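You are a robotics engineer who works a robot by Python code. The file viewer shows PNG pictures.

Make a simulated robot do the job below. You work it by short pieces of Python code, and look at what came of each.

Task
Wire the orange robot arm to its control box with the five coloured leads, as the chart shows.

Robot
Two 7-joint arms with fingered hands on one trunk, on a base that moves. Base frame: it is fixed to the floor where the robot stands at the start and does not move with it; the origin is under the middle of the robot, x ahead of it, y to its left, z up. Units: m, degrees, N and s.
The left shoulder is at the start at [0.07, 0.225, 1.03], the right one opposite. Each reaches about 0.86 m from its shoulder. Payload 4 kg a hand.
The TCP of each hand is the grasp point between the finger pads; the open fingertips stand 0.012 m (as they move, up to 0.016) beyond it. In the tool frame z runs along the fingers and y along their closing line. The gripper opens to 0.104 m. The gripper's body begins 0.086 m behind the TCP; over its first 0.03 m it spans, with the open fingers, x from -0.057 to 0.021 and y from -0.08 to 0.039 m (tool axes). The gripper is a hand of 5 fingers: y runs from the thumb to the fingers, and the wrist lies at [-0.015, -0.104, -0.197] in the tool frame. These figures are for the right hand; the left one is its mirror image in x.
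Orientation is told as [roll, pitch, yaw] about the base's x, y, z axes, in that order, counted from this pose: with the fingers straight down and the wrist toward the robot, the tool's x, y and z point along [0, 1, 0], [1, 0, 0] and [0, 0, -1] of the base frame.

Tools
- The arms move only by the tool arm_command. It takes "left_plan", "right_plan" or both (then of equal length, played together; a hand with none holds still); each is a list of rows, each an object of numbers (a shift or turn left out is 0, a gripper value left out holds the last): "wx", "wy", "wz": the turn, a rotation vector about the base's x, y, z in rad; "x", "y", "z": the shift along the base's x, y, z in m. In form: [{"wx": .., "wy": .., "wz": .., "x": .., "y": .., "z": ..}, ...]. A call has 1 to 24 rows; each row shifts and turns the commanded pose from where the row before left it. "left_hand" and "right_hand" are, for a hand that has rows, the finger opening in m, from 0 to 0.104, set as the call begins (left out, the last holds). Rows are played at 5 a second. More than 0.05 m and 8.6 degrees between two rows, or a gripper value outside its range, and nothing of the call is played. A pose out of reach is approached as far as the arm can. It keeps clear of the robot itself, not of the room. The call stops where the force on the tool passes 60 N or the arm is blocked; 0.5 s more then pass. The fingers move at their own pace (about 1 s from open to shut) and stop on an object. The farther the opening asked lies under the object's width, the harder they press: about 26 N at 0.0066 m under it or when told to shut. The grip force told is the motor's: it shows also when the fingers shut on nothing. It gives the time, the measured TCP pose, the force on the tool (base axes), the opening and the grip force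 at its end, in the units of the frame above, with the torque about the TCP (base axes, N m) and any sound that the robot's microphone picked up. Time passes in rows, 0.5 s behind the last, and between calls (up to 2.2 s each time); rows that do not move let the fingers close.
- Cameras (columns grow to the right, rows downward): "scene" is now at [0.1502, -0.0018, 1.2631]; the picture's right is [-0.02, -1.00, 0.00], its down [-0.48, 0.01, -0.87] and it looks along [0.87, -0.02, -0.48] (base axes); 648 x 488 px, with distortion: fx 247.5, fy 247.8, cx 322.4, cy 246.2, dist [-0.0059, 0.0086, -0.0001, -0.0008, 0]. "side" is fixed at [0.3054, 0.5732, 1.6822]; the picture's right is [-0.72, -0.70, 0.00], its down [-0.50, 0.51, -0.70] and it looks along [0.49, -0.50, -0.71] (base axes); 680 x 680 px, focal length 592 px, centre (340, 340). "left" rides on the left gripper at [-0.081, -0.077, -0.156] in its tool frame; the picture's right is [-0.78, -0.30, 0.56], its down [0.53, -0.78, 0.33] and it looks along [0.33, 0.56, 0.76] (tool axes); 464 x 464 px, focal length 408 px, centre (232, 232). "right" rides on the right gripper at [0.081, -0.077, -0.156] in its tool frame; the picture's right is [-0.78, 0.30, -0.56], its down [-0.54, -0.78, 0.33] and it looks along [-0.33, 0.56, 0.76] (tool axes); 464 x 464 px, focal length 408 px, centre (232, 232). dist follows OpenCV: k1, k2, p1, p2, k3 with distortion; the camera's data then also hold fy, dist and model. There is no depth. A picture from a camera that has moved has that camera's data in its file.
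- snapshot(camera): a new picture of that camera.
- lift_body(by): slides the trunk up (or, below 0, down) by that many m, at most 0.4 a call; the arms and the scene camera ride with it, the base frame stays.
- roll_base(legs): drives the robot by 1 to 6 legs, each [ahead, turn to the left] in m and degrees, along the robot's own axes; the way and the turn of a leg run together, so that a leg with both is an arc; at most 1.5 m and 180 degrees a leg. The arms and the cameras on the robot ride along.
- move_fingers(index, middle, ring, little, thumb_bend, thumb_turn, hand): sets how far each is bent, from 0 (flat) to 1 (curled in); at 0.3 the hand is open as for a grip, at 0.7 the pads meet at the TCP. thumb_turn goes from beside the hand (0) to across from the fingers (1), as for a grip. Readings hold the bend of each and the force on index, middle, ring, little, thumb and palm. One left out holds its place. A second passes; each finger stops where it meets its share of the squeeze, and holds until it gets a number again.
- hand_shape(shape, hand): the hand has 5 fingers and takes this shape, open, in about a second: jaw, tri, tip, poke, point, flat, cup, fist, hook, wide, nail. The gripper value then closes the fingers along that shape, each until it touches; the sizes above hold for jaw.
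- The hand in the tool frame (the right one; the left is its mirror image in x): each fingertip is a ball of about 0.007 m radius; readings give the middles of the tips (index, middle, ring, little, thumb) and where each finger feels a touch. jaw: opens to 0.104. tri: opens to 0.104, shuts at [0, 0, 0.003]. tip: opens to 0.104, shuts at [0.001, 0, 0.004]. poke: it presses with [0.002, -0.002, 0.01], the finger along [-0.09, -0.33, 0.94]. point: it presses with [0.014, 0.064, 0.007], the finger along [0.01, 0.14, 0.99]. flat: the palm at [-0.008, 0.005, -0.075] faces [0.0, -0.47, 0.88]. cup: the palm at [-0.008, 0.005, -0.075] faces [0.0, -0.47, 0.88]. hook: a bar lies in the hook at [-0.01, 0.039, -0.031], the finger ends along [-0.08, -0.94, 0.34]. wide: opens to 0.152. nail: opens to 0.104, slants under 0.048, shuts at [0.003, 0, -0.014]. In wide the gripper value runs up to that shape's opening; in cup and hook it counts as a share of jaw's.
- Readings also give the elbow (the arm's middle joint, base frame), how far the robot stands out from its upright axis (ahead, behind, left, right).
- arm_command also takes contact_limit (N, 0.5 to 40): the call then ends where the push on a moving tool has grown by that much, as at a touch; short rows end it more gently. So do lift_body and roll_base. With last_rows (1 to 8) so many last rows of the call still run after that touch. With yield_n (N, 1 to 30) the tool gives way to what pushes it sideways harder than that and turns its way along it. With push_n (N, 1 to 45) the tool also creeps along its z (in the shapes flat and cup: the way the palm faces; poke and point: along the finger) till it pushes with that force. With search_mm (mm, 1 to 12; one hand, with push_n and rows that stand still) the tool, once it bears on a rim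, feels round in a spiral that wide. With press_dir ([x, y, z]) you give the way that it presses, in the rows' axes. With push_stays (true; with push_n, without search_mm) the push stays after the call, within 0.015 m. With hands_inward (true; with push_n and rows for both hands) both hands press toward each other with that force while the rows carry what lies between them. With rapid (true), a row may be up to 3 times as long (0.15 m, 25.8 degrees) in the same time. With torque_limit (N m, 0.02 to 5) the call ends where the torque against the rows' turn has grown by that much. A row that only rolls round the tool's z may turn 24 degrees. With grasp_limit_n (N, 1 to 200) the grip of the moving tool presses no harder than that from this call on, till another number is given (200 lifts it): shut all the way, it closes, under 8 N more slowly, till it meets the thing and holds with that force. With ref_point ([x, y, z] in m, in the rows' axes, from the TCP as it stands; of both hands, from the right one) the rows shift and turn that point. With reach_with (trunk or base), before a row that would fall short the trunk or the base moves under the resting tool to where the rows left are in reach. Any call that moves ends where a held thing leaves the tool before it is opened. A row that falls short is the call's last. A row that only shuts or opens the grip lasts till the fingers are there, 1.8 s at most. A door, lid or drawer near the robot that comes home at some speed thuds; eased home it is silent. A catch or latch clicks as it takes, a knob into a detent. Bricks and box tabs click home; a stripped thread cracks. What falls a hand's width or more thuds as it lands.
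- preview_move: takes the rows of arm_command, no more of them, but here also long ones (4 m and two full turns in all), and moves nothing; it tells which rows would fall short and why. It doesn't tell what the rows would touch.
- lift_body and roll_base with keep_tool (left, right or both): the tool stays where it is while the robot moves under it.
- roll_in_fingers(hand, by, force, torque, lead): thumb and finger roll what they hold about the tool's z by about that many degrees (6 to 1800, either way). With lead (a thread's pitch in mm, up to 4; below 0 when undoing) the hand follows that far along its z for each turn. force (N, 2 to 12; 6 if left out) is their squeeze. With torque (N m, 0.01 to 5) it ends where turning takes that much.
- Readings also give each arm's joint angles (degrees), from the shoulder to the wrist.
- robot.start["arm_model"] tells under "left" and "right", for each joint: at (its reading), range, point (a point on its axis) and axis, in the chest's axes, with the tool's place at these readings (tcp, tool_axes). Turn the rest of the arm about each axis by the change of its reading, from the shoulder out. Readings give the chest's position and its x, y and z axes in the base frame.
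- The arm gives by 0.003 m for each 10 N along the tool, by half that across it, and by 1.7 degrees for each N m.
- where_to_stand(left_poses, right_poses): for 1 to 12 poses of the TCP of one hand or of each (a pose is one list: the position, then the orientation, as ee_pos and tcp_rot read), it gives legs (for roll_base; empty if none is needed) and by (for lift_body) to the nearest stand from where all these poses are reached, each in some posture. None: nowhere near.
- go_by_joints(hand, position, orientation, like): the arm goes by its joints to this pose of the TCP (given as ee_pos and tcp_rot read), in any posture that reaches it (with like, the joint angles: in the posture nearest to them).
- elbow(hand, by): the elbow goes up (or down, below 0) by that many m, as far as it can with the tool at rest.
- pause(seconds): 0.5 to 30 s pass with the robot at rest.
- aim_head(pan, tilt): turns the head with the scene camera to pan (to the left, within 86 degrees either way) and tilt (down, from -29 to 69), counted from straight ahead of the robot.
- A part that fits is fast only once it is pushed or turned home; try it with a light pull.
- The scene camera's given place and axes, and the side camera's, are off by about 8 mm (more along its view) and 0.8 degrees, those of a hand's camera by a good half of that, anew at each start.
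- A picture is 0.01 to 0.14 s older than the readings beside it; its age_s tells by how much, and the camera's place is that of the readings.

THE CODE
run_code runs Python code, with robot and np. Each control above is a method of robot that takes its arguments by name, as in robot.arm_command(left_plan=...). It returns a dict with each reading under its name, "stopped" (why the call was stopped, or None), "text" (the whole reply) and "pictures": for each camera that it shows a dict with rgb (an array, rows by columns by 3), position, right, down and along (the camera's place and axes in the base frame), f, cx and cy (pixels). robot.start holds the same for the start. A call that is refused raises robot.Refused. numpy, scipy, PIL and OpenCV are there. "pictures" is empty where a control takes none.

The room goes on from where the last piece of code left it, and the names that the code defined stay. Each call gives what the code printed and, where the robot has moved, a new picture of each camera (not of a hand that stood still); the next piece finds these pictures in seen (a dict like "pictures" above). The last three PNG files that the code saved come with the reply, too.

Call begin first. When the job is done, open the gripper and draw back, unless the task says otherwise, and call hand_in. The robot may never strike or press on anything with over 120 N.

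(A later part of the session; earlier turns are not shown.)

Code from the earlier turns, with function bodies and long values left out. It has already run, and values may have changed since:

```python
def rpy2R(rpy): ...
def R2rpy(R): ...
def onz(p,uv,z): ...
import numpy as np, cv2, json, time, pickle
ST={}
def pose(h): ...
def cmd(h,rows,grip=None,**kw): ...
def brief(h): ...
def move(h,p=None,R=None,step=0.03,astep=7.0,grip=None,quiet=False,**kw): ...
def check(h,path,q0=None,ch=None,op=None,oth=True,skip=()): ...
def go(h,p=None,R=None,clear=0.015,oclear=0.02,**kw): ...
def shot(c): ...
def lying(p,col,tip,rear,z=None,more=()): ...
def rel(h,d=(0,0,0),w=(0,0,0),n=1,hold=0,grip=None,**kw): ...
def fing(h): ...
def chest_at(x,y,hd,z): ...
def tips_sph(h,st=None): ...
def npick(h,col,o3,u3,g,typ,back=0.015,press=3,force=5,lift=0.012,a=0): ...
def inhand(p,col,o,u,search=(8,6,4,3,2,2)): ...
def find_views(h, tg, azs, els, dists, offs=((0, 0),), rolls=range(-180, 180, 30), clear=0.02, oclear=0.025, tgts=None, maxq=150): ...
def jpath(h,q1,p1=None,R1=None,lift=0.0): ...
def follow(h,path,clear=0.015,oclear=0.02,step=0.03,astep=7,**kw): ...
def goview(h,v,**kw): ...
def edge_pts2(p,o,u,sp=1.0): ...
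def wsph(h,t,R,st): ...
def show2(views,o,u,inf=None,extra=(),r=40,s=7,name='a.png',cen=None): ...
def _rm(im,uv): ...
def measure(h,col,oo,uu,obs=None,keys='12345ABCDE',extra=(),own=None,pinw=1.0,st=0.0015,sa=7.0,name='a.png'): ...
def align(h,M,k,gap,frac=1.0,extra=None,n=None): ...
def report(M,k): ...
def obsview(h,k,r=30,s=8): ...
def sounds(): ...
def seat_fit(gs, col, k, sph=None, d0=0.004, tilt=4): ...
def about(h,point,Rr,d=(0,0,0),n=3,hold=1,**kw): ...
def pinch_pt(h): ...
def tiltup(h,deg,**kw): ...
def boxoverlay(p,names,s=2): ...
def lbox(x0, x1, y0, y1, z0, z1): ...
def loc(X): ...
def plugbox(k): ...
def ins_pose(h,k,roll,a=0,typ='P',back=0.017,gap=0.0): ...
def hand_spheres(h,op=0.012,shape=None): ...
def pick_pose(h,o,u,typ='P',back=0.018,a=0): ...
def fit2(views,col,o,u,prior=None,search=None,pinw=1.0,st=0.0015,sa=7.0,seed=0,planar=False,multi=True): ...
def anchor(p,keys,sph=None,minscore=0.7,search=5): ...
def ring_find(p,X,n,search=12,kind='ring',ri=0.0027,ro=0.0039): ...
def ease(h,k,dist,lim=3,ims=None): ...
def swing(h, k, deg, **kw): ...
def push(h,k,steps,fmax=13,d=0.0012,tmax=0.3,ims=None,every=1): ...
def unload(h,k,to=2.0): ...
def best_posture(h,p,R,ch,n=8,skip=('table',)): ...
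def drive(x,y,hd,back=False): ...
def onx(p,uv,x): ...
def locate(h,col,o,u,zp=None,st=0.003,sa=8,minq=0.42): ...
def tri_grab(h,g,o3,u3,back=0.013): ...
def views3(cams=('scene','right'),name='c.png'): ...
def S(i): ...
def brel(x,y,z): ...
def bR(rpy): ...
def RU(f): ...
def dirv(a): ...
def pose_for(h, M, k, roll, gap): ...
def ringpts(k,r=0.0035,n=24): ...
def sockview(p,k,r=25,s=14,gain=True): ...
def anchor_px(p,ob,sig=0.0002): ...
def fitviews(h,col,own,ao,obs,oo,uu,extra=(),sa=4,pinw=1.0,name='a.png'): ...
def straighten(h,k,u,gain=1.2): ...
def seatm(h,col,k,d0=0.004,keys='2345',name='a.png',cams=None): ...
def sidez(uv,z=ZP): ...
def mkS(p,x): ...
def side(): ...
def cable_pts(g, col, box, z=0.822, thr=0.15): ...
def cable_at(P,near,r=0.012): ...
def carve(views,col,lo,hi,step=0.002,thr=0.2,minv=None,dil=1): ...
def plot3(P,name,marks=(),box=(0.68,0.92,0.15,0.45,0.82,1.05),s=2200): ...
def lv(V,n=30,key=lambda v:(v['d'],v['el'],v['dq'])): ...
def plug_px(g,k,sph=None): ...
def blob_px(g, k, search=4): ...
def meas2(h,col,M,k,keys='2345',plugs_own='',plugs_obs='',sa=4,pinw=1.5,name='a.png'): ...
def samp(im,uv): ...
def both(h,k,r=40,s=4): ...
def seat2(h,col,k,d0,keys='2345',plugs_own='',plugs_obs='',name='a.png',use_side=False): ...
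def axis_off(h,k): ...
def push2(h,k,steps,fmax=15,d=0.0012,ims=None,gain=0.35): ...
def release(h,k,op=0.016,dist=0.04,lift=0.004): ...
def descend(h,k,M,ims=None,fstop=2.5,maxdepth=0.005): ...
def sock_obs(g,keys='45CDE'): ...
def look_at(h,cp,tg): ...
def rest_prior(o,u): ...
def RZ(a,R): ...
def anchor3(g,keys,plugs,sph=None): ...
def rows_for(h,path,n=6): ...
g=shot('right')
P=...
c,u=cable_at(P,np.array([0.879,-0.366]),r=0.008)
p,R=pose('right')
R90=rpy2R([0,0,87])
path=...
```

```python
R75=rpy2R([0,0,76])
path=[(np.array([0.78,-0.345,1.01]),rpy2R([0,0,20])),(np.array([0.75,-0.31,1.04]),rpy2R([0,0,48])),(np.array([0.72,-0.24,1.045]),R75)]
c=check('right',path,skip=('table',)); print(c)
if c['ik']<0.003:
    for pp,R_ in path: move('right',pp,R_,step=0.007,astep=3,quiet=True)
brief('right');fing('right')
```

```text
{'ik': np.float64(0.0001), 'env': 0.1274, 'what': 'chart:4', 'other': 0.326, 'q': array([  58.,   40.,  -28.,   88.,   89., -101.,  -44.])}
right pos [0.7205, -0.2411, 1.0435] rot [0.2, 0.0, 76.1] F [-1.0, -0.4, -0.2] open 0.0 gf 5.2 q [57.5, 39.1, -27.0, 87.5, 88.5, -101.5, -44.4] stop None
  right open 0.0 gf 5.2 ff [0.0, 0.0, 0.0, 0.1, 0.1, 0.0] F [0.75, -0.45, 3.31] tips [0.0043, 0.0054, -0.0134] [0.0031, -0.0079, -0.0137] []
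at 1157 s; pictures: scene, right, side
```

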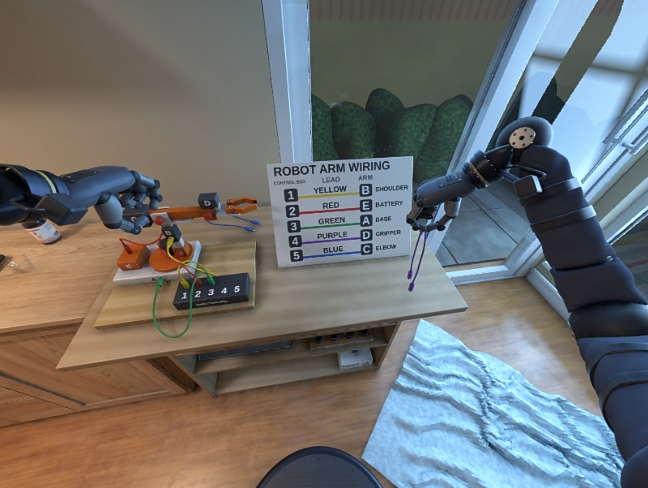

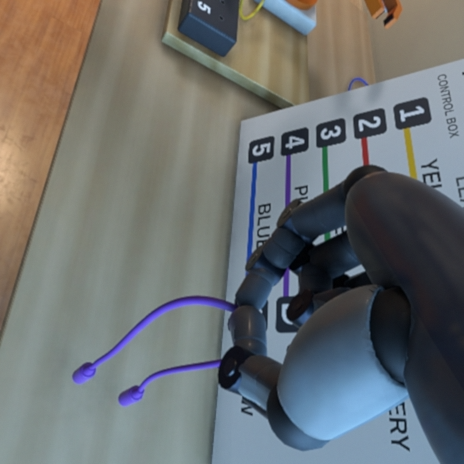

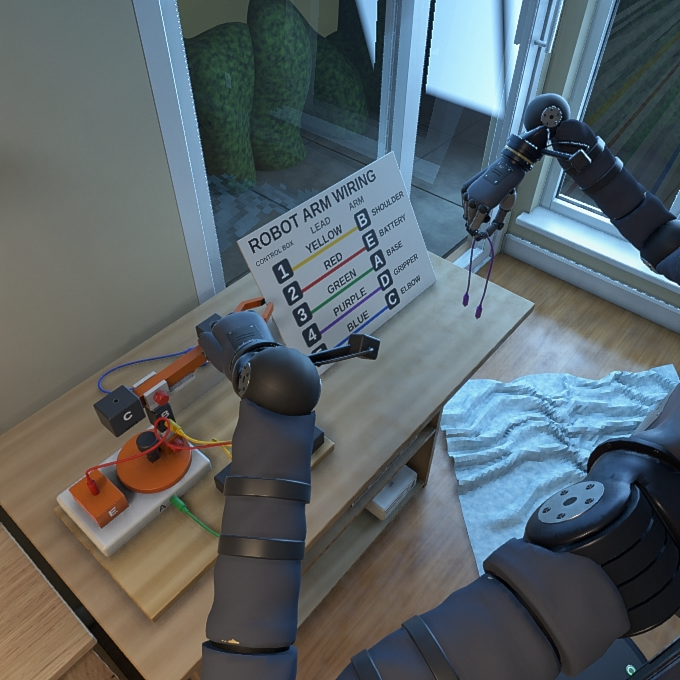

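```python
path=[(np.array([0.725,-0.21,1.015]),R75),(np.array([0.735,-0.14,0.975]),R75),(np.array([0.742,-0.075,0.91]),R75)]
c=check('right',path,skip=('table',)); print(c)
if c['ik']<0.003:
    for pp,R_ in path: move('right',pp,R_,step=0.007,astep=3,quiet=True)
brief('right');fing('right')
```

```text
{'ik': np.float64(0.0), 'env': 0.0947, 'what': 'chart:49', 'other': 0.326, 'q': array([ 48.,  23., -40.,  87.,  71., -84., -39.])}
right pos [0.7431, -0.0746, 0.9092] rot [-0.2, 0.3, 76.1] F [-0.1, -0.1, 0.2] open 0.0 gf 5.1 q [48.5, 22.4, -40.1, 86.9, 70.7, -83.8, -39.2] stop None
  right open 0.0 gf 5.1 ff [0.1, 0.1, 0.0, 0.1, 0.0, 0.0] F [0.75, -0.45, 3.31] tips [0.0043, 0.0054, -0.0134] [0.0031, -0.0079, -0.0137] []
at 1167 s; pictures: scene, right, side
```

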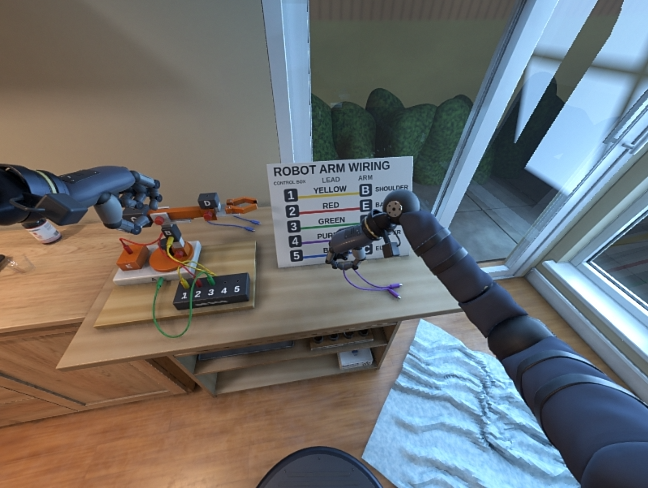

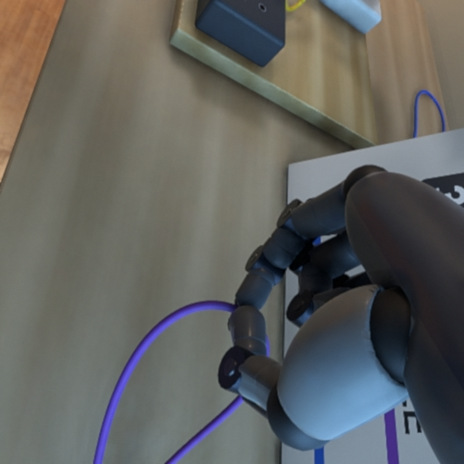

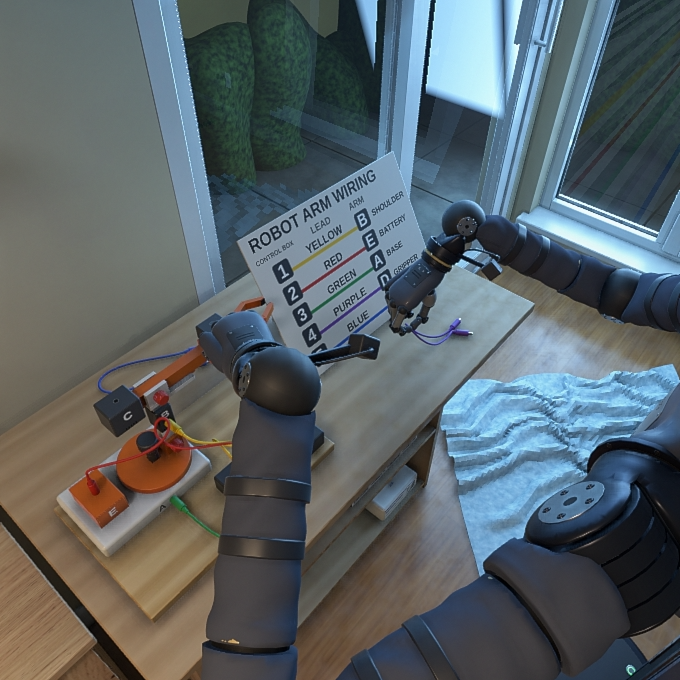

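```python
from PIL import Image
def crop(g,uv,r=40,s=8):
    im=Image.fromarray(np.asarray(g['rgb']).astype(np.uint8)); x,y=int(uv[0]),int(uv[1])
    return im.crop((x-r,y-r,x+r,y+r)).resize((2*r*s,2*r*s),Image.BICUBIC)
def row(L,name='a.png'):
    W=sum(i.size[0] for i in L); H=max(i.size[1] for i in L); o=Image.new('RGB',(W,H)); x=0
    for i in L: o.paste(i,(x,0)); x+=i.size[0]
    o.save(name)
gs=side(); gc=shot('scene')
row([crop(gs,(440,330),45,6),crop(gc,(375,282),45,6)])
```

```text
at 1167 s; pictures: a.png
```

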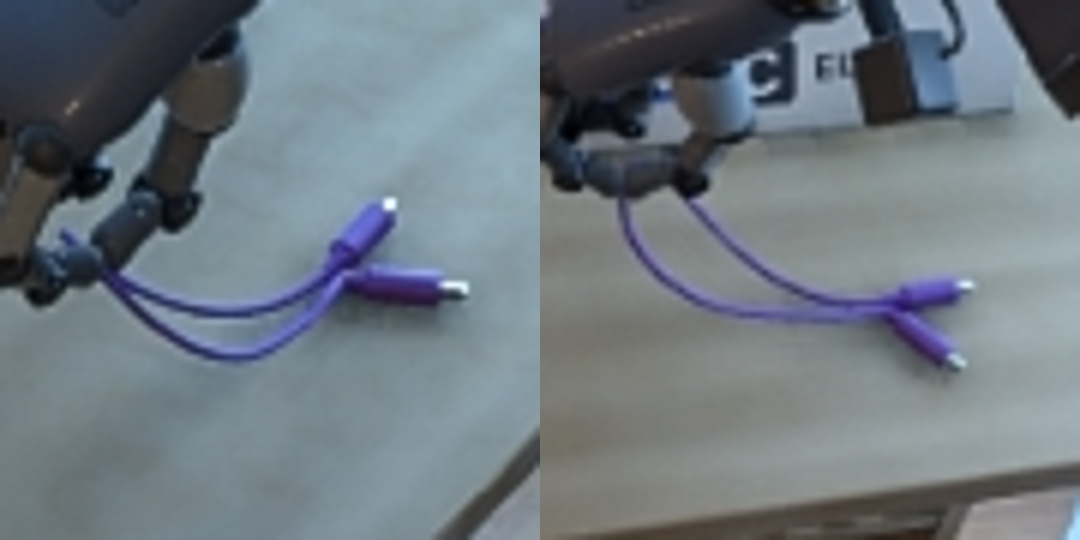

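```python
path=[(np.array([0.746,-0.04,0.86]),R75),(np.array([0.748,-0.025,0.822]),R75)]
c=check('right',path,skip=('table',)); print(c)
if c['ik']<0.003:
    for pp,R_ in path: move('right',pp,R_,step=0.007,astep=3,quiet=True)
    cmd('right',[{}]*4,grip=0.018)
    move('right',np.array([0.74,-0.09,0.93]),R75,step=0.02) if False else None
    rel('right',(0,0,0.012),n=4)
    move('right',np.array([0.74,-0.12,0.95]),R75,step=0.03)
fing('right')
```

```text
{'ik': np.float64(0.0001), 'env': 0.038, 'what': 'shelf:12', 'other': 0.326, 'q': array([ 44.,  16., -45.,  78.,  65., -74., -44.])}
right pos [0.7386, -0.1217, 0.9504] rot [0.0, 0.2, 75.8] F [-0.3, 0.0, -0.1] open 0.0187 gf 0.0 q [50.7, 27.4, -35.9, 89.3, 76.0, -89.0, -39.7] stop None
   err mm 2.2 deg 0.3
  right open 0.0187 gf 0.0 ff [0.1, 0.0, 0.0, 0.1, 0.0, 0.0] F [-0.11, -0.07, -0.06] tips [0.0033, 0.0152, -0.0136] [0.0034, -0.0176, -0.0152] []
at 1175 s; pictures: scene, right, side
```

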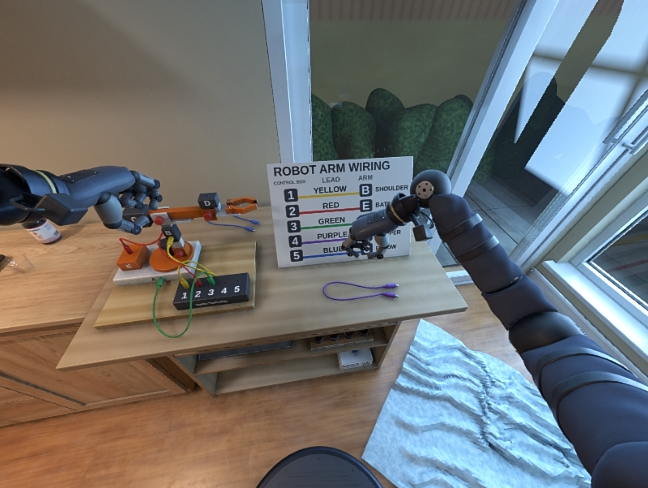

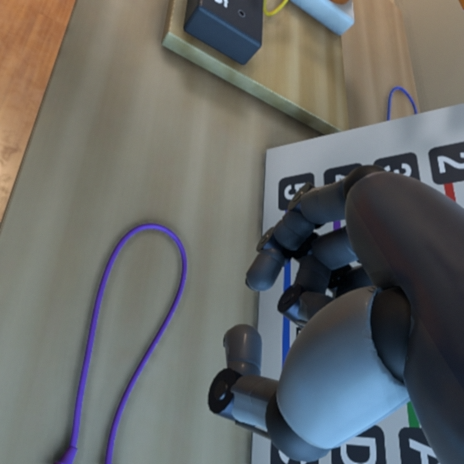

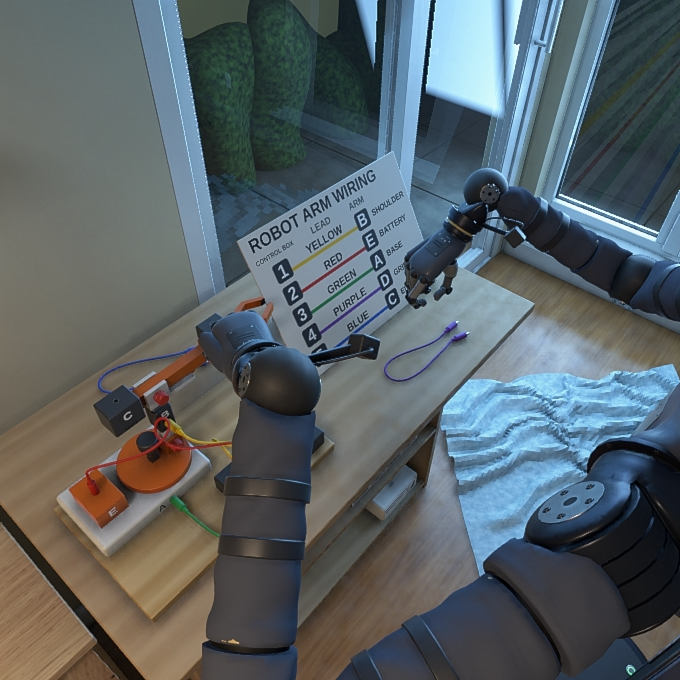

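```python
g=shot('right')
P=cable_pts(g,'purple',(0.66,0.82,-0.26,0.03))
for y in np.arange(-0.03,-0.2,-0.02):
    Q=P[np.abs(P[:,1]-y)<0.002]
    if len(Q):
        xs=np.sort(Q[:,0]); k=np.argmax(np.diff(xs)) if len(xs)>1 else 0
        print(round(y,3),np.round(xs[:k+1].mean(),4),np.round(xs[k+1:].mean(),4))
gs=side()
for uv in [(458,322),(444,333),(468,335),(453,340)]: print(np.round(onz(gs,uv,0.826),4))
```

```text
-0.03 0.726 0.7516
-0.05 0.7107 0.765
-0.07 0.7063 0.7652
-0.09 0.7052 0.7609
-0.11 0.7061 0.754
-0.13 0.7077 0.7464
-0.15 0.709 0.7399
-0.17 0.7112 0.7362
-0.19 0.7121 0.7365
[ 0.7336 -0.2366  0.826 ]
[ 0.7346 -0.1901  0.826 ]
[ 0.6962 -0.22    0.826 ]
[ 0.7095 -0.1869  0.826 ]
at 1175 s; pictures: none, as the robot has not moved
```

```python
c,u=cable_at(P,np.array([0.752,-0.115]),r=0.01); print(c,u)
if u[1]<0: u=-u
o=np.array([c[0],c[1],0.826])
p,R=pick_pose('right',o,u,'P',0.0,0); print(R2rpy(R))
path=[(p+np.array([0,0,0.10]),R),(p+np.array([0,0,0.04]),R)]
print(check('right',path,skip=('table','shelf')))
print(check('right',path+[(p,R),(p+np.array([0.035,0.06,0.02]),R),(p+np.array([0.035,0.06,0.0]),R)],skip=('table','shelf')))
follow('right',path,grip=0.015)
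```

```text
[ 0.7522 -0.115   0.822 ] [0.3536 0.9354 0.    ]
[  0.       0.     -20.7072]
{'ik': np.float64(0.0001), 'env': 0.059, 'what': 'chart:4', 'other': 0.263, 'q': array([ 35.,  17., -45., 101.,   5., -95.,  58.])}
{'ik': np.float64(0.0002), 'env': 0.0059, 'what': 'chart:4', 'other': 0.237, 'q': array([ 38.,   8., -49.,  85.,   1., -88.,  61.])}
right pos [0.7521, -0.1158, 0.8535] rot [-0.2, 0.0, -20.5] F [-1.2, 1.0, 0.2] open 0.014 gf 0.0 q [35.1, 16.9, -43.9, 100.8, 4.9, -95.1, 57.3] stop None
at 1179 s; pictures: scene, right, side
```

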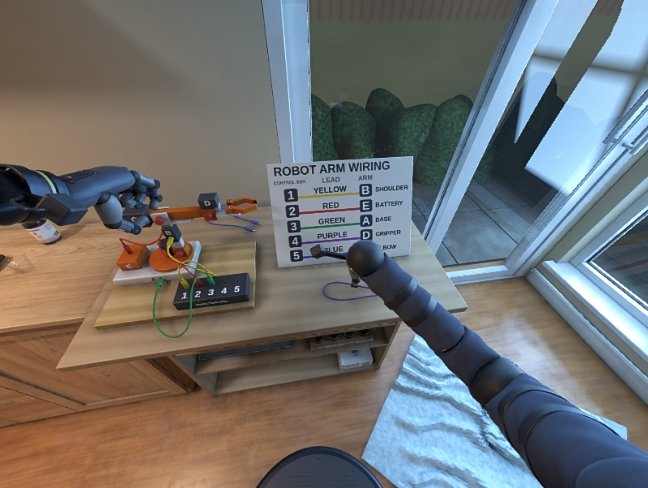

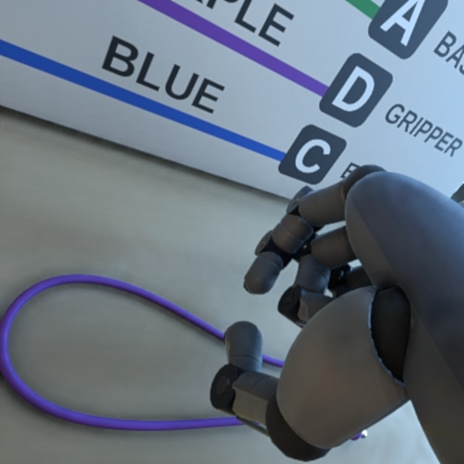

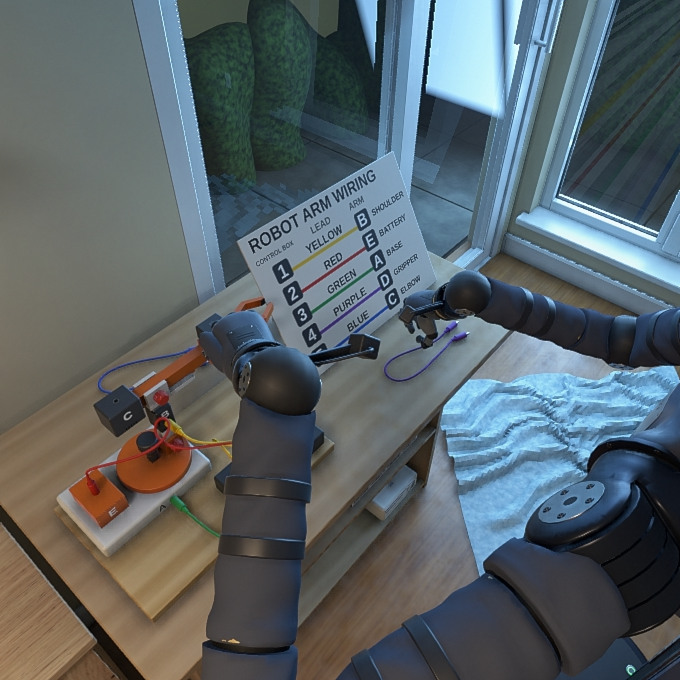

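```python
g=shot('right')
P=cable_pts(g,'purple',(0.72,0.80,-0.16,-0.06))
c,u=cable_at(P,np.array([0.753,-0.112]),r=0.012); print(c,u)
if u[1]<0: u=-u
npick('right','purple',np.array([c[0],c[1],0.826]),u,g,'P',back=0,lift=0.015)
p,R=pose('right')
path=[(p+np.array([0.014,0.06,0.005]),rpy2R([0,0,8]))]
print(check('right',path+[(p+np.array([0.014,0.06,-0.012]),rpy2R([0,0,8]))],skip=('table','shelf')))
```

```text
[ 0.7534 -0.1123  0.822 ] [0.3539 0.9353 0.    ]
right pos [0.7528, -0.1167, 0.8139] rot [0.4, -0.2, -21.0] F [0.4, -0.7, 0.9] open 0.0155 gf 0.1 q [32.3, 17.5, -45.7, 97.4, 2.9, -88.9, 59.9] stop stopped in row 10 (right hand): the force on the tool changed by as much as was asked; the commanded pose now lies on the row's line, as far along as the tool got
  right open 0.0155 gf 0.0 ff [2.8, 0.1, 0.0, 0.1, 0.3, 0.0] F [-0.23, -0.09, 3.09] tips [0.0025, 0.0155, -0.0147] [0.0033, -0.0158, -0.0155] ['right_touch: [[0.0062, 0.0131, -0.0067], -, -, -, -]']
  right open 0.0 gf 5.0 ff [1.4, 0.0, 0.0, 0.0, 0.4, 0.0] F [0.45, 0.06, 3.35] tips [0.0032, 0.0053, -0.0134] [0.0029, -0.0083, -0.0139] ['right_touch: [[0.007, 0.0076, -0.0062], -, -, -, [-0.0011, -0.0034, -0.0051]]']
right pos [0.7529, -0.1182, 0.8274] rot [0.3, -0.3, -20.9] F [0.5, 0.0, -0.6] open 0.0 gf 4.8 q [33.1, 17.4, -45.0, 99.0, 3.5, -91.1, 59.2] stop None
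  right open 0.0 gf 4.8 ff [0.0, 0.0, 0.1, 0.1, 0.0, 0.0] F [0.45, 0.06, 3.35] tips [0.0032, 0.0053, -0.0134] [0.0029, -0.0083, -0.0139] []
{'ik': np.float64(0.0001), 'env': 0.0274, 'what': 'chart:4', 'other': 0.279, 'q': array([ 37.,  18., -50.,  93.,  17., -75.,  38.])}
at 1187 s; pictures: scene, right, side
```

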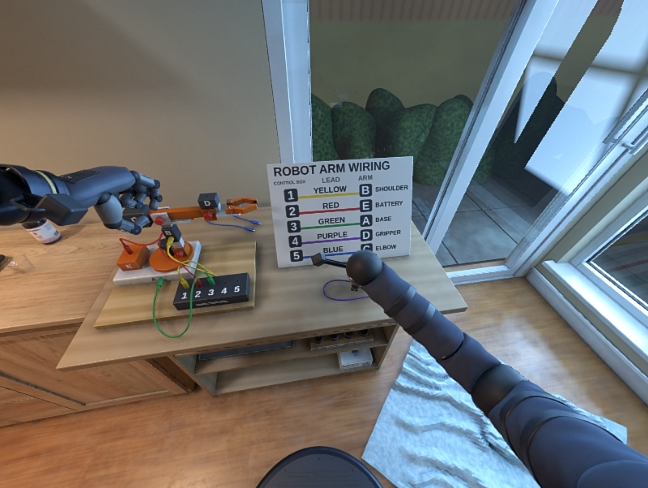

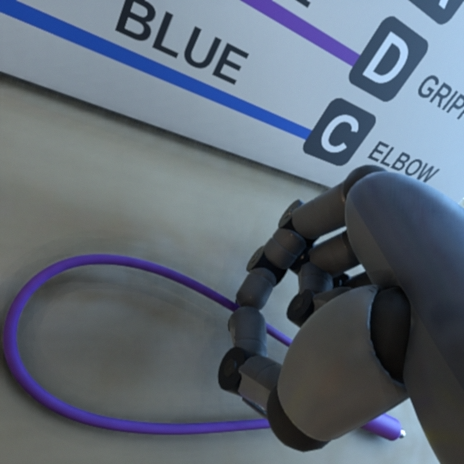

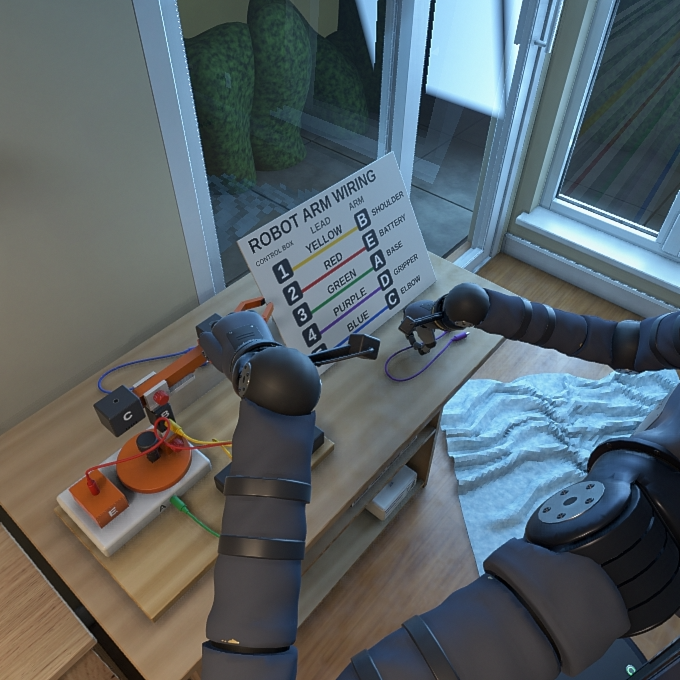

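```python
p,R=pose('right')
move('right',p+np.array([0.018,0.06,0.005]),rpy2R([0,0,15]),step=0.005,astep=3)
```

```text
right pos [0.7694, -0.0582, 0.8322] rot [-0.1, 0.1, 14.8] F [0.9, 0.4, -1.0] open 0.0 gf 5.0 q [39.0, 18.7, -48.8, 94.1, 23.2, -74.1, 30.1] stop None
   err mm 1.5 deg 0.2
at 1190 s; pictures: scene, right, side
```

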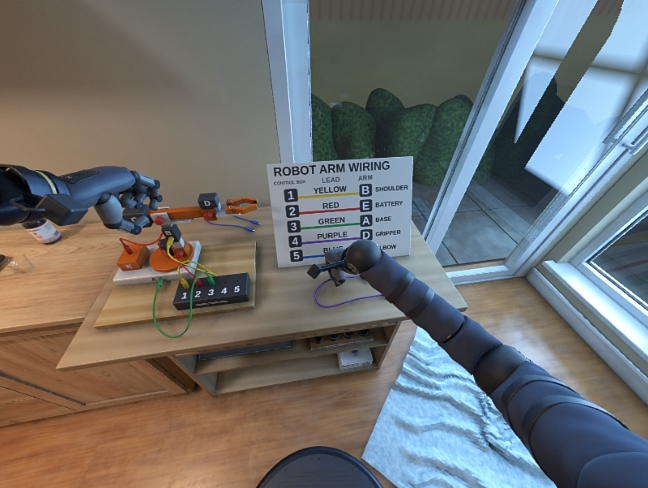

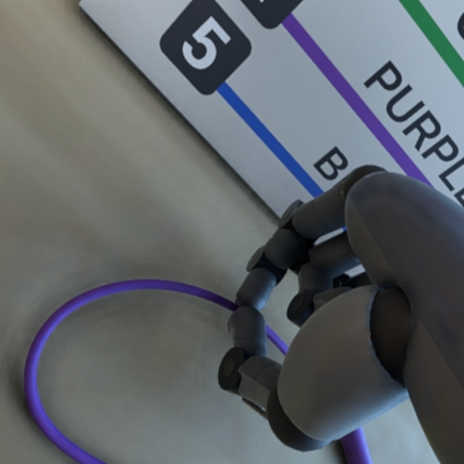

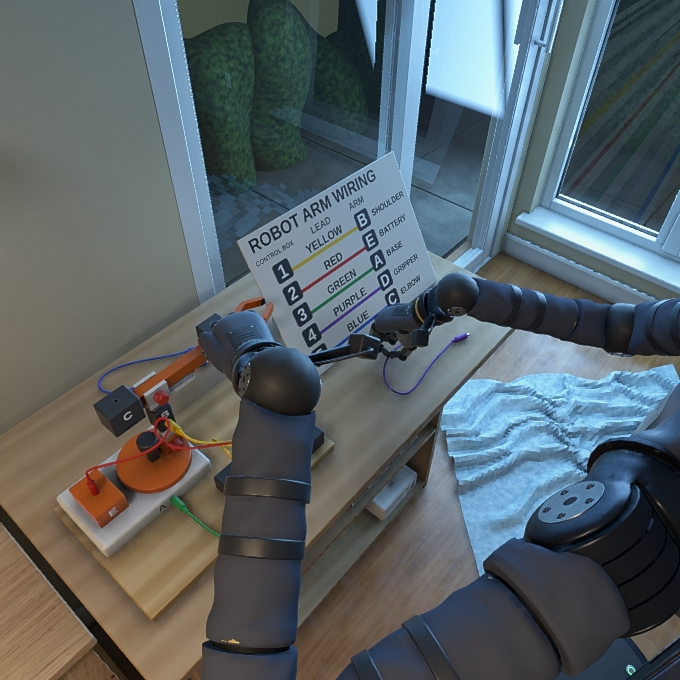

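```python
p,R=pose('right')
move('right',np.array([p[0]-0.002,p[1],0.819]),R,step=0.005,quiet=True)
cmd('right',[{}]*4,grip=0.018)
rel('right',(-0.002,0,0.012),n=4)
go('right',np.array([0.68,-0.28,1.05]),rpy2R([0,-15,30]))
```

```text
right pos [0.6791, -0.2787, 1.0502] rot [0.0, -15.1, 30.0] F [0.5, 0.2, -0.5] open 0.019 gf 0.1 q [28.7, 66.9, -13.6, 120.4, 78.1, -62.4, 2.1] stop None
   err mm 1.6 deg 0.1
at 1198 s; pictures: scene, right, side
```

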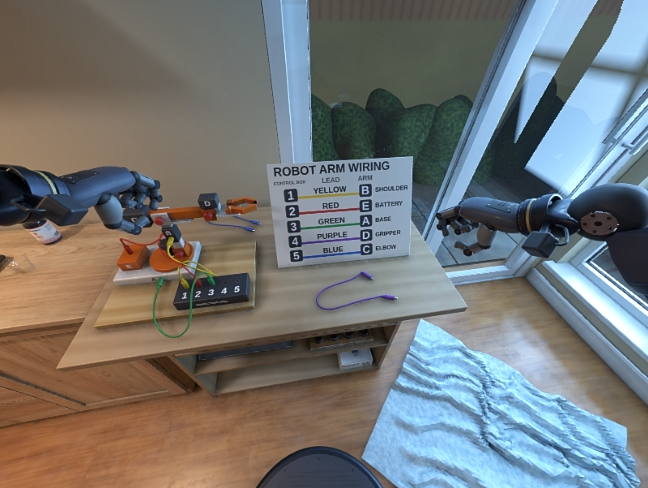

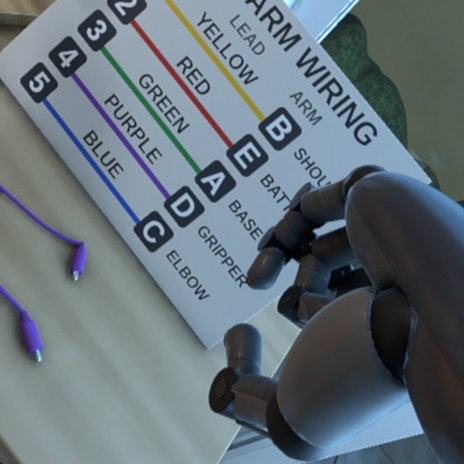

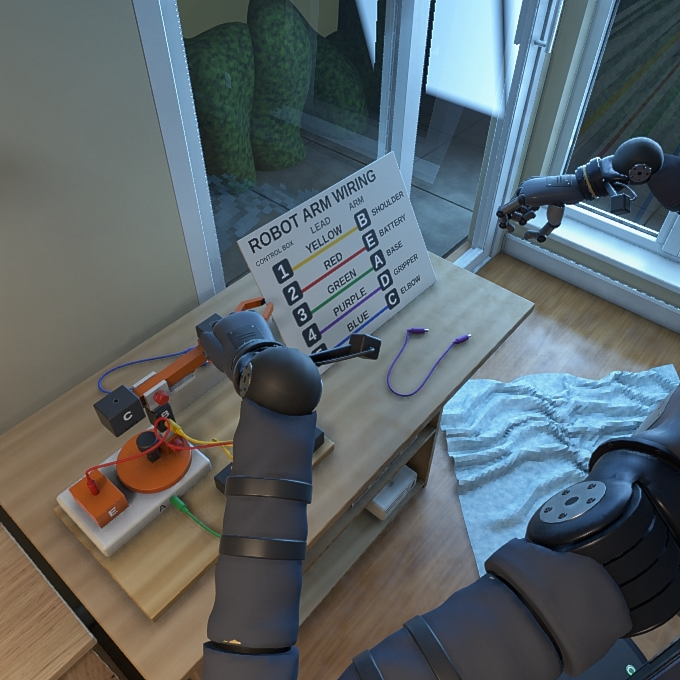

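```python
g=shot('right')
res=lying(g,'purple',(39,362),(27,322))
print(res)
```

```text
allow a turn about the tool's z of": [150.0, -180.0], 'right_touch': [[0.007, 0.0076, -0.0062], None, None, None, [-0.0011, -0.0034, -0.0051]], 'stopped in row 5 (right hand)': "the force on the tool changed by as much as was asked; the commanded pose now lies on the row's line, as far along as the tool got", 'stopped in row 4 (right hand)': 'the held thing left the tool; the commanded pose is now the measured one', 'stopped in row 10 (right hand)': "the force on the tool changed by as much as was asked; the commanded pose now lies on the row's line, as far along as the tool got", 'stopped in row 12 (right hand)': "the force on the tool changed by as much as was asked; the commanded pose now lies on the row's line, as far along as the tool got", 'stopped in row 9 (right hand)': "the force on the tool changed by as much as was asked; the commanded pose now lies on the row's line, as far along as the tool got", 'stopped in row 3 (right hand)': 'the held thing left the tool; the commanded pose is now the measured one', 'left_touch': [[-0.0029, 0.004, -0.0143], None, None, None, [-0.0034, -0.007, -0.0145]], 'stopped in row 9 (left hand)': "the force on the tool changed by as much as was asked; the commanded pose now lies on the row's line, as far along as the tool got", 'stopped in row 3 (left hand)': 'the held thing left the tool; the commanded pose is now the measured one', 'stopped in row 11 (left hand)': "the force on the tool changed by as much as was asked; the commanded pose now lies on the row's line, as far along as the tool got", 'heard': 'snap', 'stopped in row 8 (left hand)': "the force on the tool changed by as much as was asked; the commanded pose now lies on the row's line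, as far along as the tool got", 'stopped in row 12 (left hand)': "the force on the tool changed by as much as was asked; the commanded pose now lies on the row's line, as far along as the tool got", 'stopped in row 7 (right hand)': "the force on the tool changed by as much as was asked; the commanded pose now lies on the row's line, as far along as the tool got", 'stopped in row 11 (right hand)': "the force on the tool changed by as much as was asked; the commanded pose now lies on the row's line, as far along as the tool got", 'stopped in row 10 (left hand)': "the force on the tool changed by as much as was asked; the commanded pose now lies on the row's line, as far along as the tool got", 'stopped in row 7 (left hand)': "the force on the tool changed by as much as was asked; the commanded pose now lies on the row's line, as far along as the tool got", 'stopped in row 6 (right hand)': "the force on the tool changed by as much as was asked; the commanded pose now lies on the row's line, as far along as the tool got", 'stopped in row 16 (left hand)': "the force on the tool changed by as much as was asked; the commanded pose now lies on the row's line, as far along as the tool got"}, 'id': 377}, array([[ 0.7022, -0.2165,  0.8283],
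       [ 0.7026, -0.2166,  0.8251],
       [ 0.7021, -0.2165,  0.8235],
       [ 0.6939, -0.2141,  0.8211],
       [ 0.6922, -0.2137,  0.8228],
       [ 0.692 , -0.2125,  0.8237],
       [ 0.6924, -0.2113,  0.8237],
       [ 0.6927, -0.2101,  0.8237],
       [ 0.6931, -0.2088,  0.8237],
       [ 0.6934, -0.2076,  0.8237],
       [ 0.6938, -0.2063,  0.8237],
       [ 0.6941, -0.2051,  0.8237],
       [ 0.6945, -0.2038,  0.8237],
       [ 0.6948, -0.2026,  0.8237],
       [ 0.6952, -0.2013,  0.8237],
       [ 0.6955, -0.2001,  0.8237],
       [ 0.6959, -0.1988,  0.8237],
       [ 0.6963, -0.1976,  0.8237],
       [ 0.6966, -0.1963,  0.8237],
       [ 0.697 , -0.1951,  0.8237],
       [ 0.6973, -0.1939,  0.8237],
       [ 0.6977, -0.1926,  0.8237],
       [ 0.698 , -0.1914,  0.8237],
       [ 0.6984, -0.1901,  0.8237],
       [ 0.6983, -0.1897,  0.826 ],
       [ 0.7076, -0.1926,  0.8301],
       [ 0.7088, -0.1933,  0.8283],
       [ 0.7084, -0.1946,  0.8283],
       [ 0.7081, -0.1959,  0.8283],
       [ 0.7077, -0.1971,  0.8283],
       [ 0.7074, -0.1984,  0.8283],
       [ 0.707 , -0.1997,  0.8283],
       [ 0.7066, -0.2009,  0.8283],
       [ 0.7063, -0.2022,  0.8283],
       [ 0.7059, -0.2035,  0.8283],
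       [ 0.7056, -0.2047,  0.8283],
       [ 0.7052, -0.206 ,  0.8283],
       [ 0.7048, -0.2073,  0.8283],
       [ 0.7045, -0.2085,  0.8283],
       [ 0.7041, -0.2098,  0.8283],
       [ 0.7038, -0.2111,  0.8283],
       [ 0.7034, -0.2123,  0.8283],
       [ 0.703 , -0.2136,  0.8283],
       [ 0.7027, -0.2149,  0.8283],
       [ 0.7023, -0.2161,  0.8283],
       [ 0.7017, -0.1867,  0.8247],
       [ 0.7022, -0.1855,  0.8248],
       [ 0.7028, -0.1843,  0.8248],
       [ 0.7034, -0.1831,  0.8249],
       [ 0.7039, -0.1819,  0.825 ],
       [ 0.7085, -0.1834,  0.827 ],
       [ 0.7083, -0.1847,  0.8271],
       [ 0.7081, -0.186 ,  0.8272],
       [ 0.708 , -0.1874,  0.8273],
       [ 0.7078, -0.1887,  0.8273]]), array([[ 0.9895,  0.1447],
       [ 0.6518,  0.7584],
       [ 0.4975,  0.8675],
       [ 0.1301,  0.9915],
       [-0.6304,  0.7762],
       [-0.9569,  0.2904],
       [-0.9569,  0.2904],
       [-0.9569,  0.2904],
       [-0.9569,  0.2904],
       [-0.9569,  0.2904],
       [-0.9569,  0.2904],
       [-0.9569,  0.2904],
       [-0.9569,  0.2904],
       [-0.9569,  0.2904],
       [-0.9569,  0.2904],
       [-0.9569,  0.2904],
       [-0.9569,  0.2904],
       [-0.9569,  0.2904],
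       [-0.9569,  0.2904],
       [-0.9569,  0.2904],
       [-0.9569,  0.2904],
       [-0.9569,  0.2904],
       [-0.9569,  0.2904],
       [-0.9569,  0.2904],
       [-0.8347, -0.5507],
       [ 0.3542, -0.9352],
       [ 0.9534, -0.3018],
       [ 0.9534, -0.3018],
       [ 0.9534, -0.3018],
       [ 0.9534, -0.3018],
       [ 0.9534, -0.3018],
       [ 0.9534, -0.3018],
       [ 0.9534, -0.3018],
       [ 0.9534, -0.3018],
       [ 0.9534, -0.3018],
       [ 0.9534, -0.3018],
       [ 0.9534, -0.3018],
       [ 0.9534, -0.3018],
       [ 0.9534, -0.3018],
       [ 0.9534, -0.3018],
       [ 0.9534, -0.3018],
       [ 0.9534, -0.3018],
       [ 0.9534, -0.3018],
       [ 0.9534, -0.3018],
       [ 0.9534, -0.3018],
       [-0.9952,  0.0977],
       [-0.9952,  0.0977],
       [-0.9952,  0.0977],
       [-0.9952,  0.0977],
       [-0.9952,  0.0977],
       [ 0.8758, -0.4827],
       [ 0.8758, -0.4827],
       [ 0.8758, -0.4827],
       [ 0.8758, -0.4827],
       [ 0.8758, -0.4827]]), array([[ 42.3371, 347.4974],
       [ 41.6706, 348.3681],
       [ 40.6322, 349.3708],
       [ 29.5045, 353.5497],
       [ 28.0231, 353.4451],
       [ 27.6666, 352.0448],
       [ 26.7525, 350.7546],
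       [ 26.556 , 349.2467],
       [ 25.8812, 347.8839],
       [ 25.6847, 346.376 ],
       [ 25.2491, 344.9406],
       [ 26.2488, 343.0697],
       [ 25.0955, 341.8521],
       [ 24.6598, 340.4168],
       [ 24.4634, 338.9088],
       [ 23.3101, 337.6913],
       [ 22.396 , 336.4012],
       [ 22.4388, 334.8206],
       [ 22.0031, 333.3853],
       [ 21.5675, 331.9499],
       [ 21.8495, 330.2968],
       [ 21.4139, 328.8614],
       [ 19.7821, 327.7891],
       [ 19.3465, 326.3538],
       [ 19.6633, 324.6586],
       [ 33.5179, 320.5004],
       [ 34.3197, 321.5078],
       [ 34.7724, 322.9379],
       [ 35.4634, 324.2925],
       [ 35.6777, 325.798 ],
       [ 36.3688, 327.1526],
       [ 36.5831, 328.6581],
       [ 37.2741, 330.0127],
       [ 37.4885, 331.5182],
       [ 38.1795, 332.8729],
       [ 38.6322, 334.3029],
       [ 38.8465, 335.8084],
       [ 39.5375, 337.163 ],
       [ 39.7519, 338.6686],
       [ 40.4429, 340.0232],
       [ 40.6573, 341.5287],
       [ 41.3483, 342.8833],
       [ 41.5626, 344.3888],
       [ 42.2537, 345.7434],
       [ 42.468 , 347.2489],
       [ 21.8056, 320.6498],
       [ 21.659 , 319.157 ],
       [ 21.5124, 317.6642],
       [ 21.3659, 316.1714],
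       [ 21.2193, 314.6785],
       [ 26.6479, 313.1313],
       [ 27.372 , 314.445 ],
       [ 28.3151, 315.638 ],
       [ 28.8202, 317.0723],
       [ 29.5443, 318.3859]]), 1)]})
at 1198 s; pictures: none, as the robot has not moved
```

```python
print(type(res),len(res),[type(x) for x in res])
o,u=res[0],res[1]; print(o,u)
p,R=pick_pose('left',o,u,'P',0.018,3); print(p,R2rpy(R))
go('right',np.array([0.60,-0.47,1.12]),rpy2R([0,-20,15]))
pl,Rl=pose('left')
path=[(np.array([0.70,0.05,1.10]),rpy2R([0,-10,-22])),(p+np.array([0,0,0.12]),R),(p+np.array([0,0,0.035]),R)]
print(check('left',path,skip=('table','shelf')))
print(best_posture('left',p,R,chest_at(*ST['robot x, y, heading'],ST['chest position'][2])))
```

```text
<class 'tuple'> 3 [<class 'numpy.ndarray'>, <class 'numpy.ndarray'>, <class 'dict'>]
[ 0.697  -0.2149  0.826 ] [-0.2743 -0.9617  0.    ]
[ 0.703  -0.1955  0.8139] [ -3.       0.     -15.9189]
right pos [0.5999, -0.47, 1.1201] rot [0.0, -19.9, 15.1] F [-0.6, -0.3, 0.3] open 0.019 gf 0.0 q [-7.5, 63.4, 47.8, 111.3, 89.1, -78.8, -13.7] stop None
   err mm 0.1 deg 0.1
{'ik': np.float64(0.0002), 'env': 0.1087, 'what': 'chart:4', 'other': 0.183, 'q': array([ 55.,  -9., -75.,  74.,  19., -80.,  67.])}
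[(0.166, 'box:13', 13, [64, -8, -92, 71, -151, 71, -101]), (0.161, 'box:13', 12, [47, -11, -70, 71, 10, -77, 62])]
at 1200 s; pictures: scene, right, side
```

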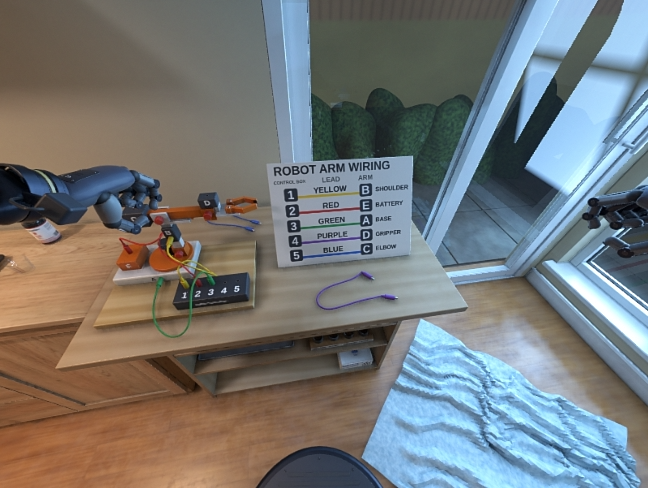

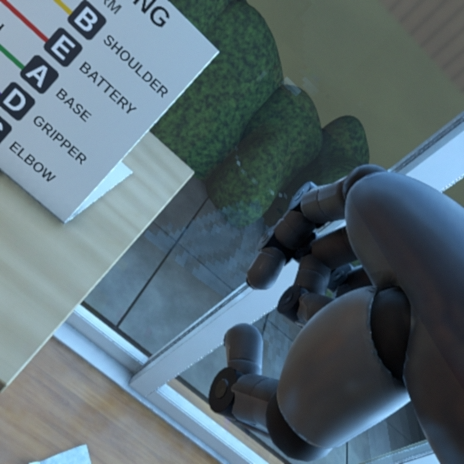

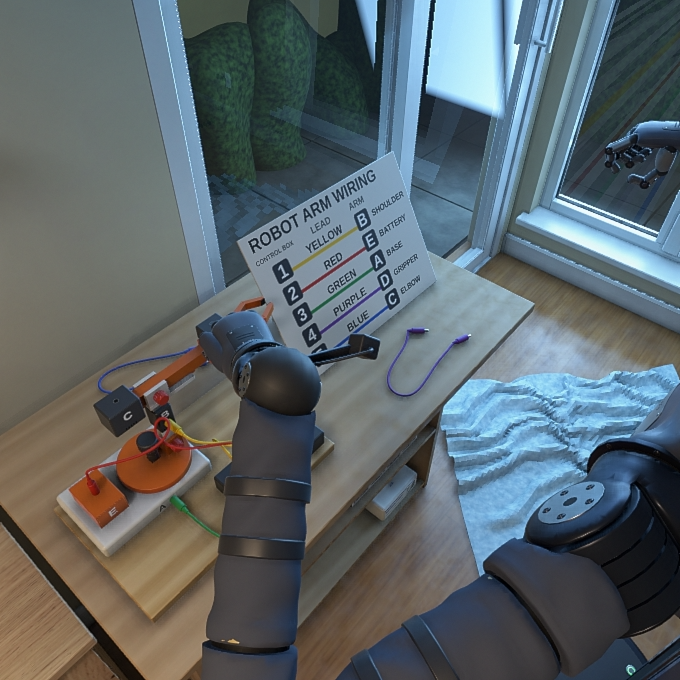

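```python
follow('left',path,grip=0.021)
res=locate('left','purple',o,u)
print([type(x) for x in res]); print(res[0],res[1])
```

```text
left pos [0.7038, -0.1953, 0.8496] rot [-3.0, 0.0, -15.9] F [-0.2, 0.1, -0.3] open 0.0214 gf 0.0 q [67.3, -7.8, -90.3, 74.2, 32.2, -73.9, 78.8] stop None
plug [ 0.6962 -0.2154  0.826 ] [-0.2659 -0.964   0.    ] [(156, 0.46)] 0.461
[<class 'dict'>, <class 'numpy.ndarray'>, <class 'numpy.ndarray'>]
{'position': array([ 0.61  , -0.2435,  1.0089]), 'right': array([-0.5141, -0.6901, -0.5094]), 'down': array([-0.6062,  0.7125, -0.3533]), 'along': array([ 0.6068,  0.1271, -0.7846]), 'f': 408.4, 'cx': np.float64(232.00005953401183), 'cy': np.float64(231.99992580462452), 'age_s': 0.033, 'rgb': array([[[140, 162, 182],
        [132, 153, 172],
        [ 98, 117, 132],
        ...,
        [153, 179, 189],
        [153, 179, 189],
        [152, 178, 189]],

       [[138, 161, 182],
        [139, 161, 180],
        [121, 141, 158],
        ...,
        [152, 178, 188],
        [153, 178, 188],
        [153, 178, 189]],

       [[138, 160, 180],
        [140, 163, 182],
        [137, 158, 176],
        ...,
        [152, 178, 188],
        [151, 177, 187],
        [152, 177, 188]],

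       ...,

       [[ 45,  64,  86],
        [ 44,  64,  86],
        [ 43,  63,  85],
        ...,
        [137, 116,  91],
        [139, 118,  93],
        [137, 117,  93]],

       [[ 45,  64,  85],
        [ 46,  65,  87],
        [ 44,  63,  86],
        ...,
        [138, 117,  91],
        [139, 119,  93],
        [139, 119,  95]],

       [[ 43,  62,  84],
        [ 43,  62,  84],
        [ 44,  62,  85],
        ...,
        [138, 117,  92],
        [140, 118,  94],
        [139, 119,  95]]], shape=(464, 464, 3), dtype=uint8), 'cam': 'left', 'st': {'stopped': None, 'text': 'time: 1205.6\nleft_ee_pos: [0.704, -0.1954, 0.8497]\nleft_tcp_rot: [-3.0, 0.0, -15.9]\nleft_wrist_force: [-0.5, 0.1, 1.0]\nleft_mean force: [0.11, 0.47, -0.15]\nleft_torque: [0.05, 0.0, -0.01]\nleft_opening: 0.0214\nleft_grip_force: 0.0\nleft_shape: nail\nleft_bend: [0.72, 0.93, 0.95, 0.96, 0.5, 1.0]\nleft_finger forces: [0.1, 0.0, 0.1, 0.1, 0.1, 0.0]\nleft_fingertips: [[-0.0023, 0.0177, -0.0145], [0.0099, -0.0043, -0.047], [0.0254, -0.0077, -0.0563], [0.0362, -0.0082, -0.0627], [-0.0025, -0.0192, -0.0153]]\nleft_joint angles: [67.3, -7.8, -90.3, 74.2, 32.1, -73.9, 78.8]\nleft_elbow: [0.5804, 0.1667, 1.0711]\nright_ee_pos: [0.5999, -0.4702, 1.1199]\nright_tcp_rot: [0.0, -19.9, 15.1]\nright_wrist_force: [-0.6, -0.4, 0.2]\nright_mean force: [-0.08, 0.18, -0.14]\nright_torque: [-0.01, -0.02, -0.01]\nright_opening: 0.019\nright_grip_force: 0.1\nright_shape: nail\nright_bend: [0.72, 0.93, 0.95, 0.96, 0.5, 1.0]\nright_finger forces: [0.0, 0.0, 0.0, 0.0, 0.0, 0.0]\nright_fingertips: [[0.0025, 0.0169, -0.0136], [-0.0088, -0.004, -0.0473], [-0.025, -0.0072, -0.0551], [-0.0363, -0.0081, -0.0619], [0.0032, -0.0171, -0.0149]]\nright_joint angles: [-7.5, 63.4, 47.8, 111.3, 89.0, -78.8, -13.7]\nright_elbow: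 [0.2185, -0.4966, 1.0596]\ntrunk travel left (down, up): [-0.692, 0.248]\nrobot x, y, heading: [0.1976, 0.0345, -4.8]\nstands out: [0.584, 0.27, 0.308, 0.601]\nchest position: [0.1981, 0.0368, 1.1965]\nchest axes: [[0.9964, -0.0845, -0.0001], [0.0845, 0.9964, 0.0002], [0.0001, -0.0002, 1.0]]\nhead pan, tilt: [-0.1, 44.9]', 'time': 1205.6, 'left_ee_pos': [0.704, -0.1954, 0.8497], 'left_tcp_rot': [-3.0, 0.0, -15.9], 'left_wrist_force': [-0.5, 0.1, 1.0], 'left_mean force': [0.11, 0.47, -0.15], 'left_torque': [0.05, 0.0, -0.01], 'left_opening': 0.0214, 'left_grip_force': 0.0, 'left_shape': 'nail', 'left_bend': [0.72, 0.93, 0.95, 0.96, 0.5, 1.0], 'left_finger forces': [0.1, 0.0, 0.1, 0.1, 0.1, 0.0], 'left_fingertips': [[-0.0023, 0.0177, -0.0145], [0.0099, -0.0043, -0.047], [0.0254, -0.0077, -0.0563], [0.0362, -0.0082, -0.0627], [-0.0025, -0.0192, -0.0153]], 'left_joint angles': [67.3, -7.8, -90.3, 74.2, 32.1, -73.9, 78.8], 'left_elbow': [0.5804, 0.1667, 1.0711], 'right_ee_pos': [0.5999, -0.4702, 1.1199], 'right_tcp_rot': [0.0, -19.9, 15.1], 'right_wrist_force': [-0.6, -0.4, 0.2], 'right_mean force': [-0.08, 0.18, -0.14], 'right_torque': [-0.01, -0.02, -0.01], 'right_opening': 0.019, 'right_grip_force': 0.1, 'right_shape': 'nail', 'right_bend': [0.72, 0.93, 0.95, 0.96, 0.5, 1.0], 'right_finger forces': [0.0, 0.0, 0.0, 0.0, 0.0, 0.0], 'right_fingertips': [[0.0025, 0.0169, -0.0136], [-0.0088, -0.004, -0.0473], [-0.025, -0.0072, -0.0551], [-0.0363, -0.0081, -0.0619], [0.0032, -0.0171, -0.0149]], 'right_joint angles': [-7.5, 63.4, 47.8, 111.3, 89.0, -78.8, -13.7], 'right_elbow': [0.2185, -0.4966, 1.0596], 'trunk travel left (down, up)': [-0.692, 0.248], 'robot x, y, heading': [0.1976, 0.0345, -4.8], 'stands out': [0.584, 0.27, 0.308, 0.601], 'chest position': [0.1981, 0.0368, 1.1965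], 'chest axes': [[0.9964, -0.0845, -0.0001], [0.0845, 0.9964, 0.0002], [0.0001, -0.0002, 1.0]], 'head pan, tilt': [-0.1, 44.9], "left joints allow a turn about the tool's z of": [110.0, -30.0], "right joints allow a turn about the tool's z of": [210.0, -160.0], 'right_touch': [[0.007, 0.0076, -0.0062], None, None, None, [-0.0011, -0.0034, -0.0051]], 'stopped in row 5 (right hand)': "the force on the tool changed by as much as was asked; the commanded pose now lies on the row's line, as far along as the tool got", 'stopped in row 4 (right hand)': 'the held thing left the tool; the commanded pose is now the measured one', 'stopped in row 10 (right hand)': "the force on the tool changed by as much as was asked; the commanded pose now lies on the row's line, as far along as the tool got", 'stopped in row 12 (right hand)': "the force on the tool changed by as much as was asked; the commanded pose now lies on the row's line, as far along as the tool got", 'stopped in row 9 (right hand)': "the force on the tool changed by as much as was asked; the commanded pose now lies on the row's line, as far along as the tool got", 'stopped in row 3 (right hand)': 'the held thing left the tool; the commanded pose is now the measured one', 'left_touch': [[-0.0029, 0.004, -0.0143], None, None, None, [-0.0034, -0.007, -0.0145]], 'stopped in row 9 (left hand)': "the force on the tool changed by as much as was asked; the commanded pose now lies on the row's line, as far along as the tool got", 'stopped in row 3 (left hand)': 'the held thing left the tool; the commanded pose is now the measured one', 'stopped in row 11 (left hand)': "the force on the tool changed by as much as was asked; the commanded pose now lies on the row's line, as far along as the tool got", 'heard': 'snap', 'stopped in row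 8 (left hand)': "the force on the tool changed by as much as was asked; the commanded pose now lies on the row's line, as far along as the tool got", 'stopped in row 12 (left hand)': "the force on the tool changed by as much as was asked; the commanded pose now lies on the row's line, as far along as the tool got", 'stopped in row 7 (right hand)': "the force on the tool changed by as much as was asked; the commanded pose now lies on the row's line, as far along as the tool got", 'stopped in row 11 (right hand)': "the force on the tool changed by as much as was asked; the commanded pose now lies on the row's line, as far along as the tool got", 'stopped in row 10 (left hand)': "the force on the tool changed by as much as was asked; the commanded pose now lies on the row's line, as far along as the tool got", 'stopped in row 7 (left hand)': "the force on the tool changed by as much as was asked; the commanded pose now lies on the row's line, as far along as the tool got", 'stopped in row 6 (right hand)': "the force on the tool changed by as much as was asked; the commanded pose now lies on the row's line, as far along as the tool got", 'stopped in row 16 (left hand)': "the force on the tool changed by as much as was asked; the commanded pose now lies on the row's line, as far along as the tool got"}, 'id': 378} [ 0.6962 -0.2154  0.826 ]
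at 1206 s; pictures: scene, left, side, b.png
```

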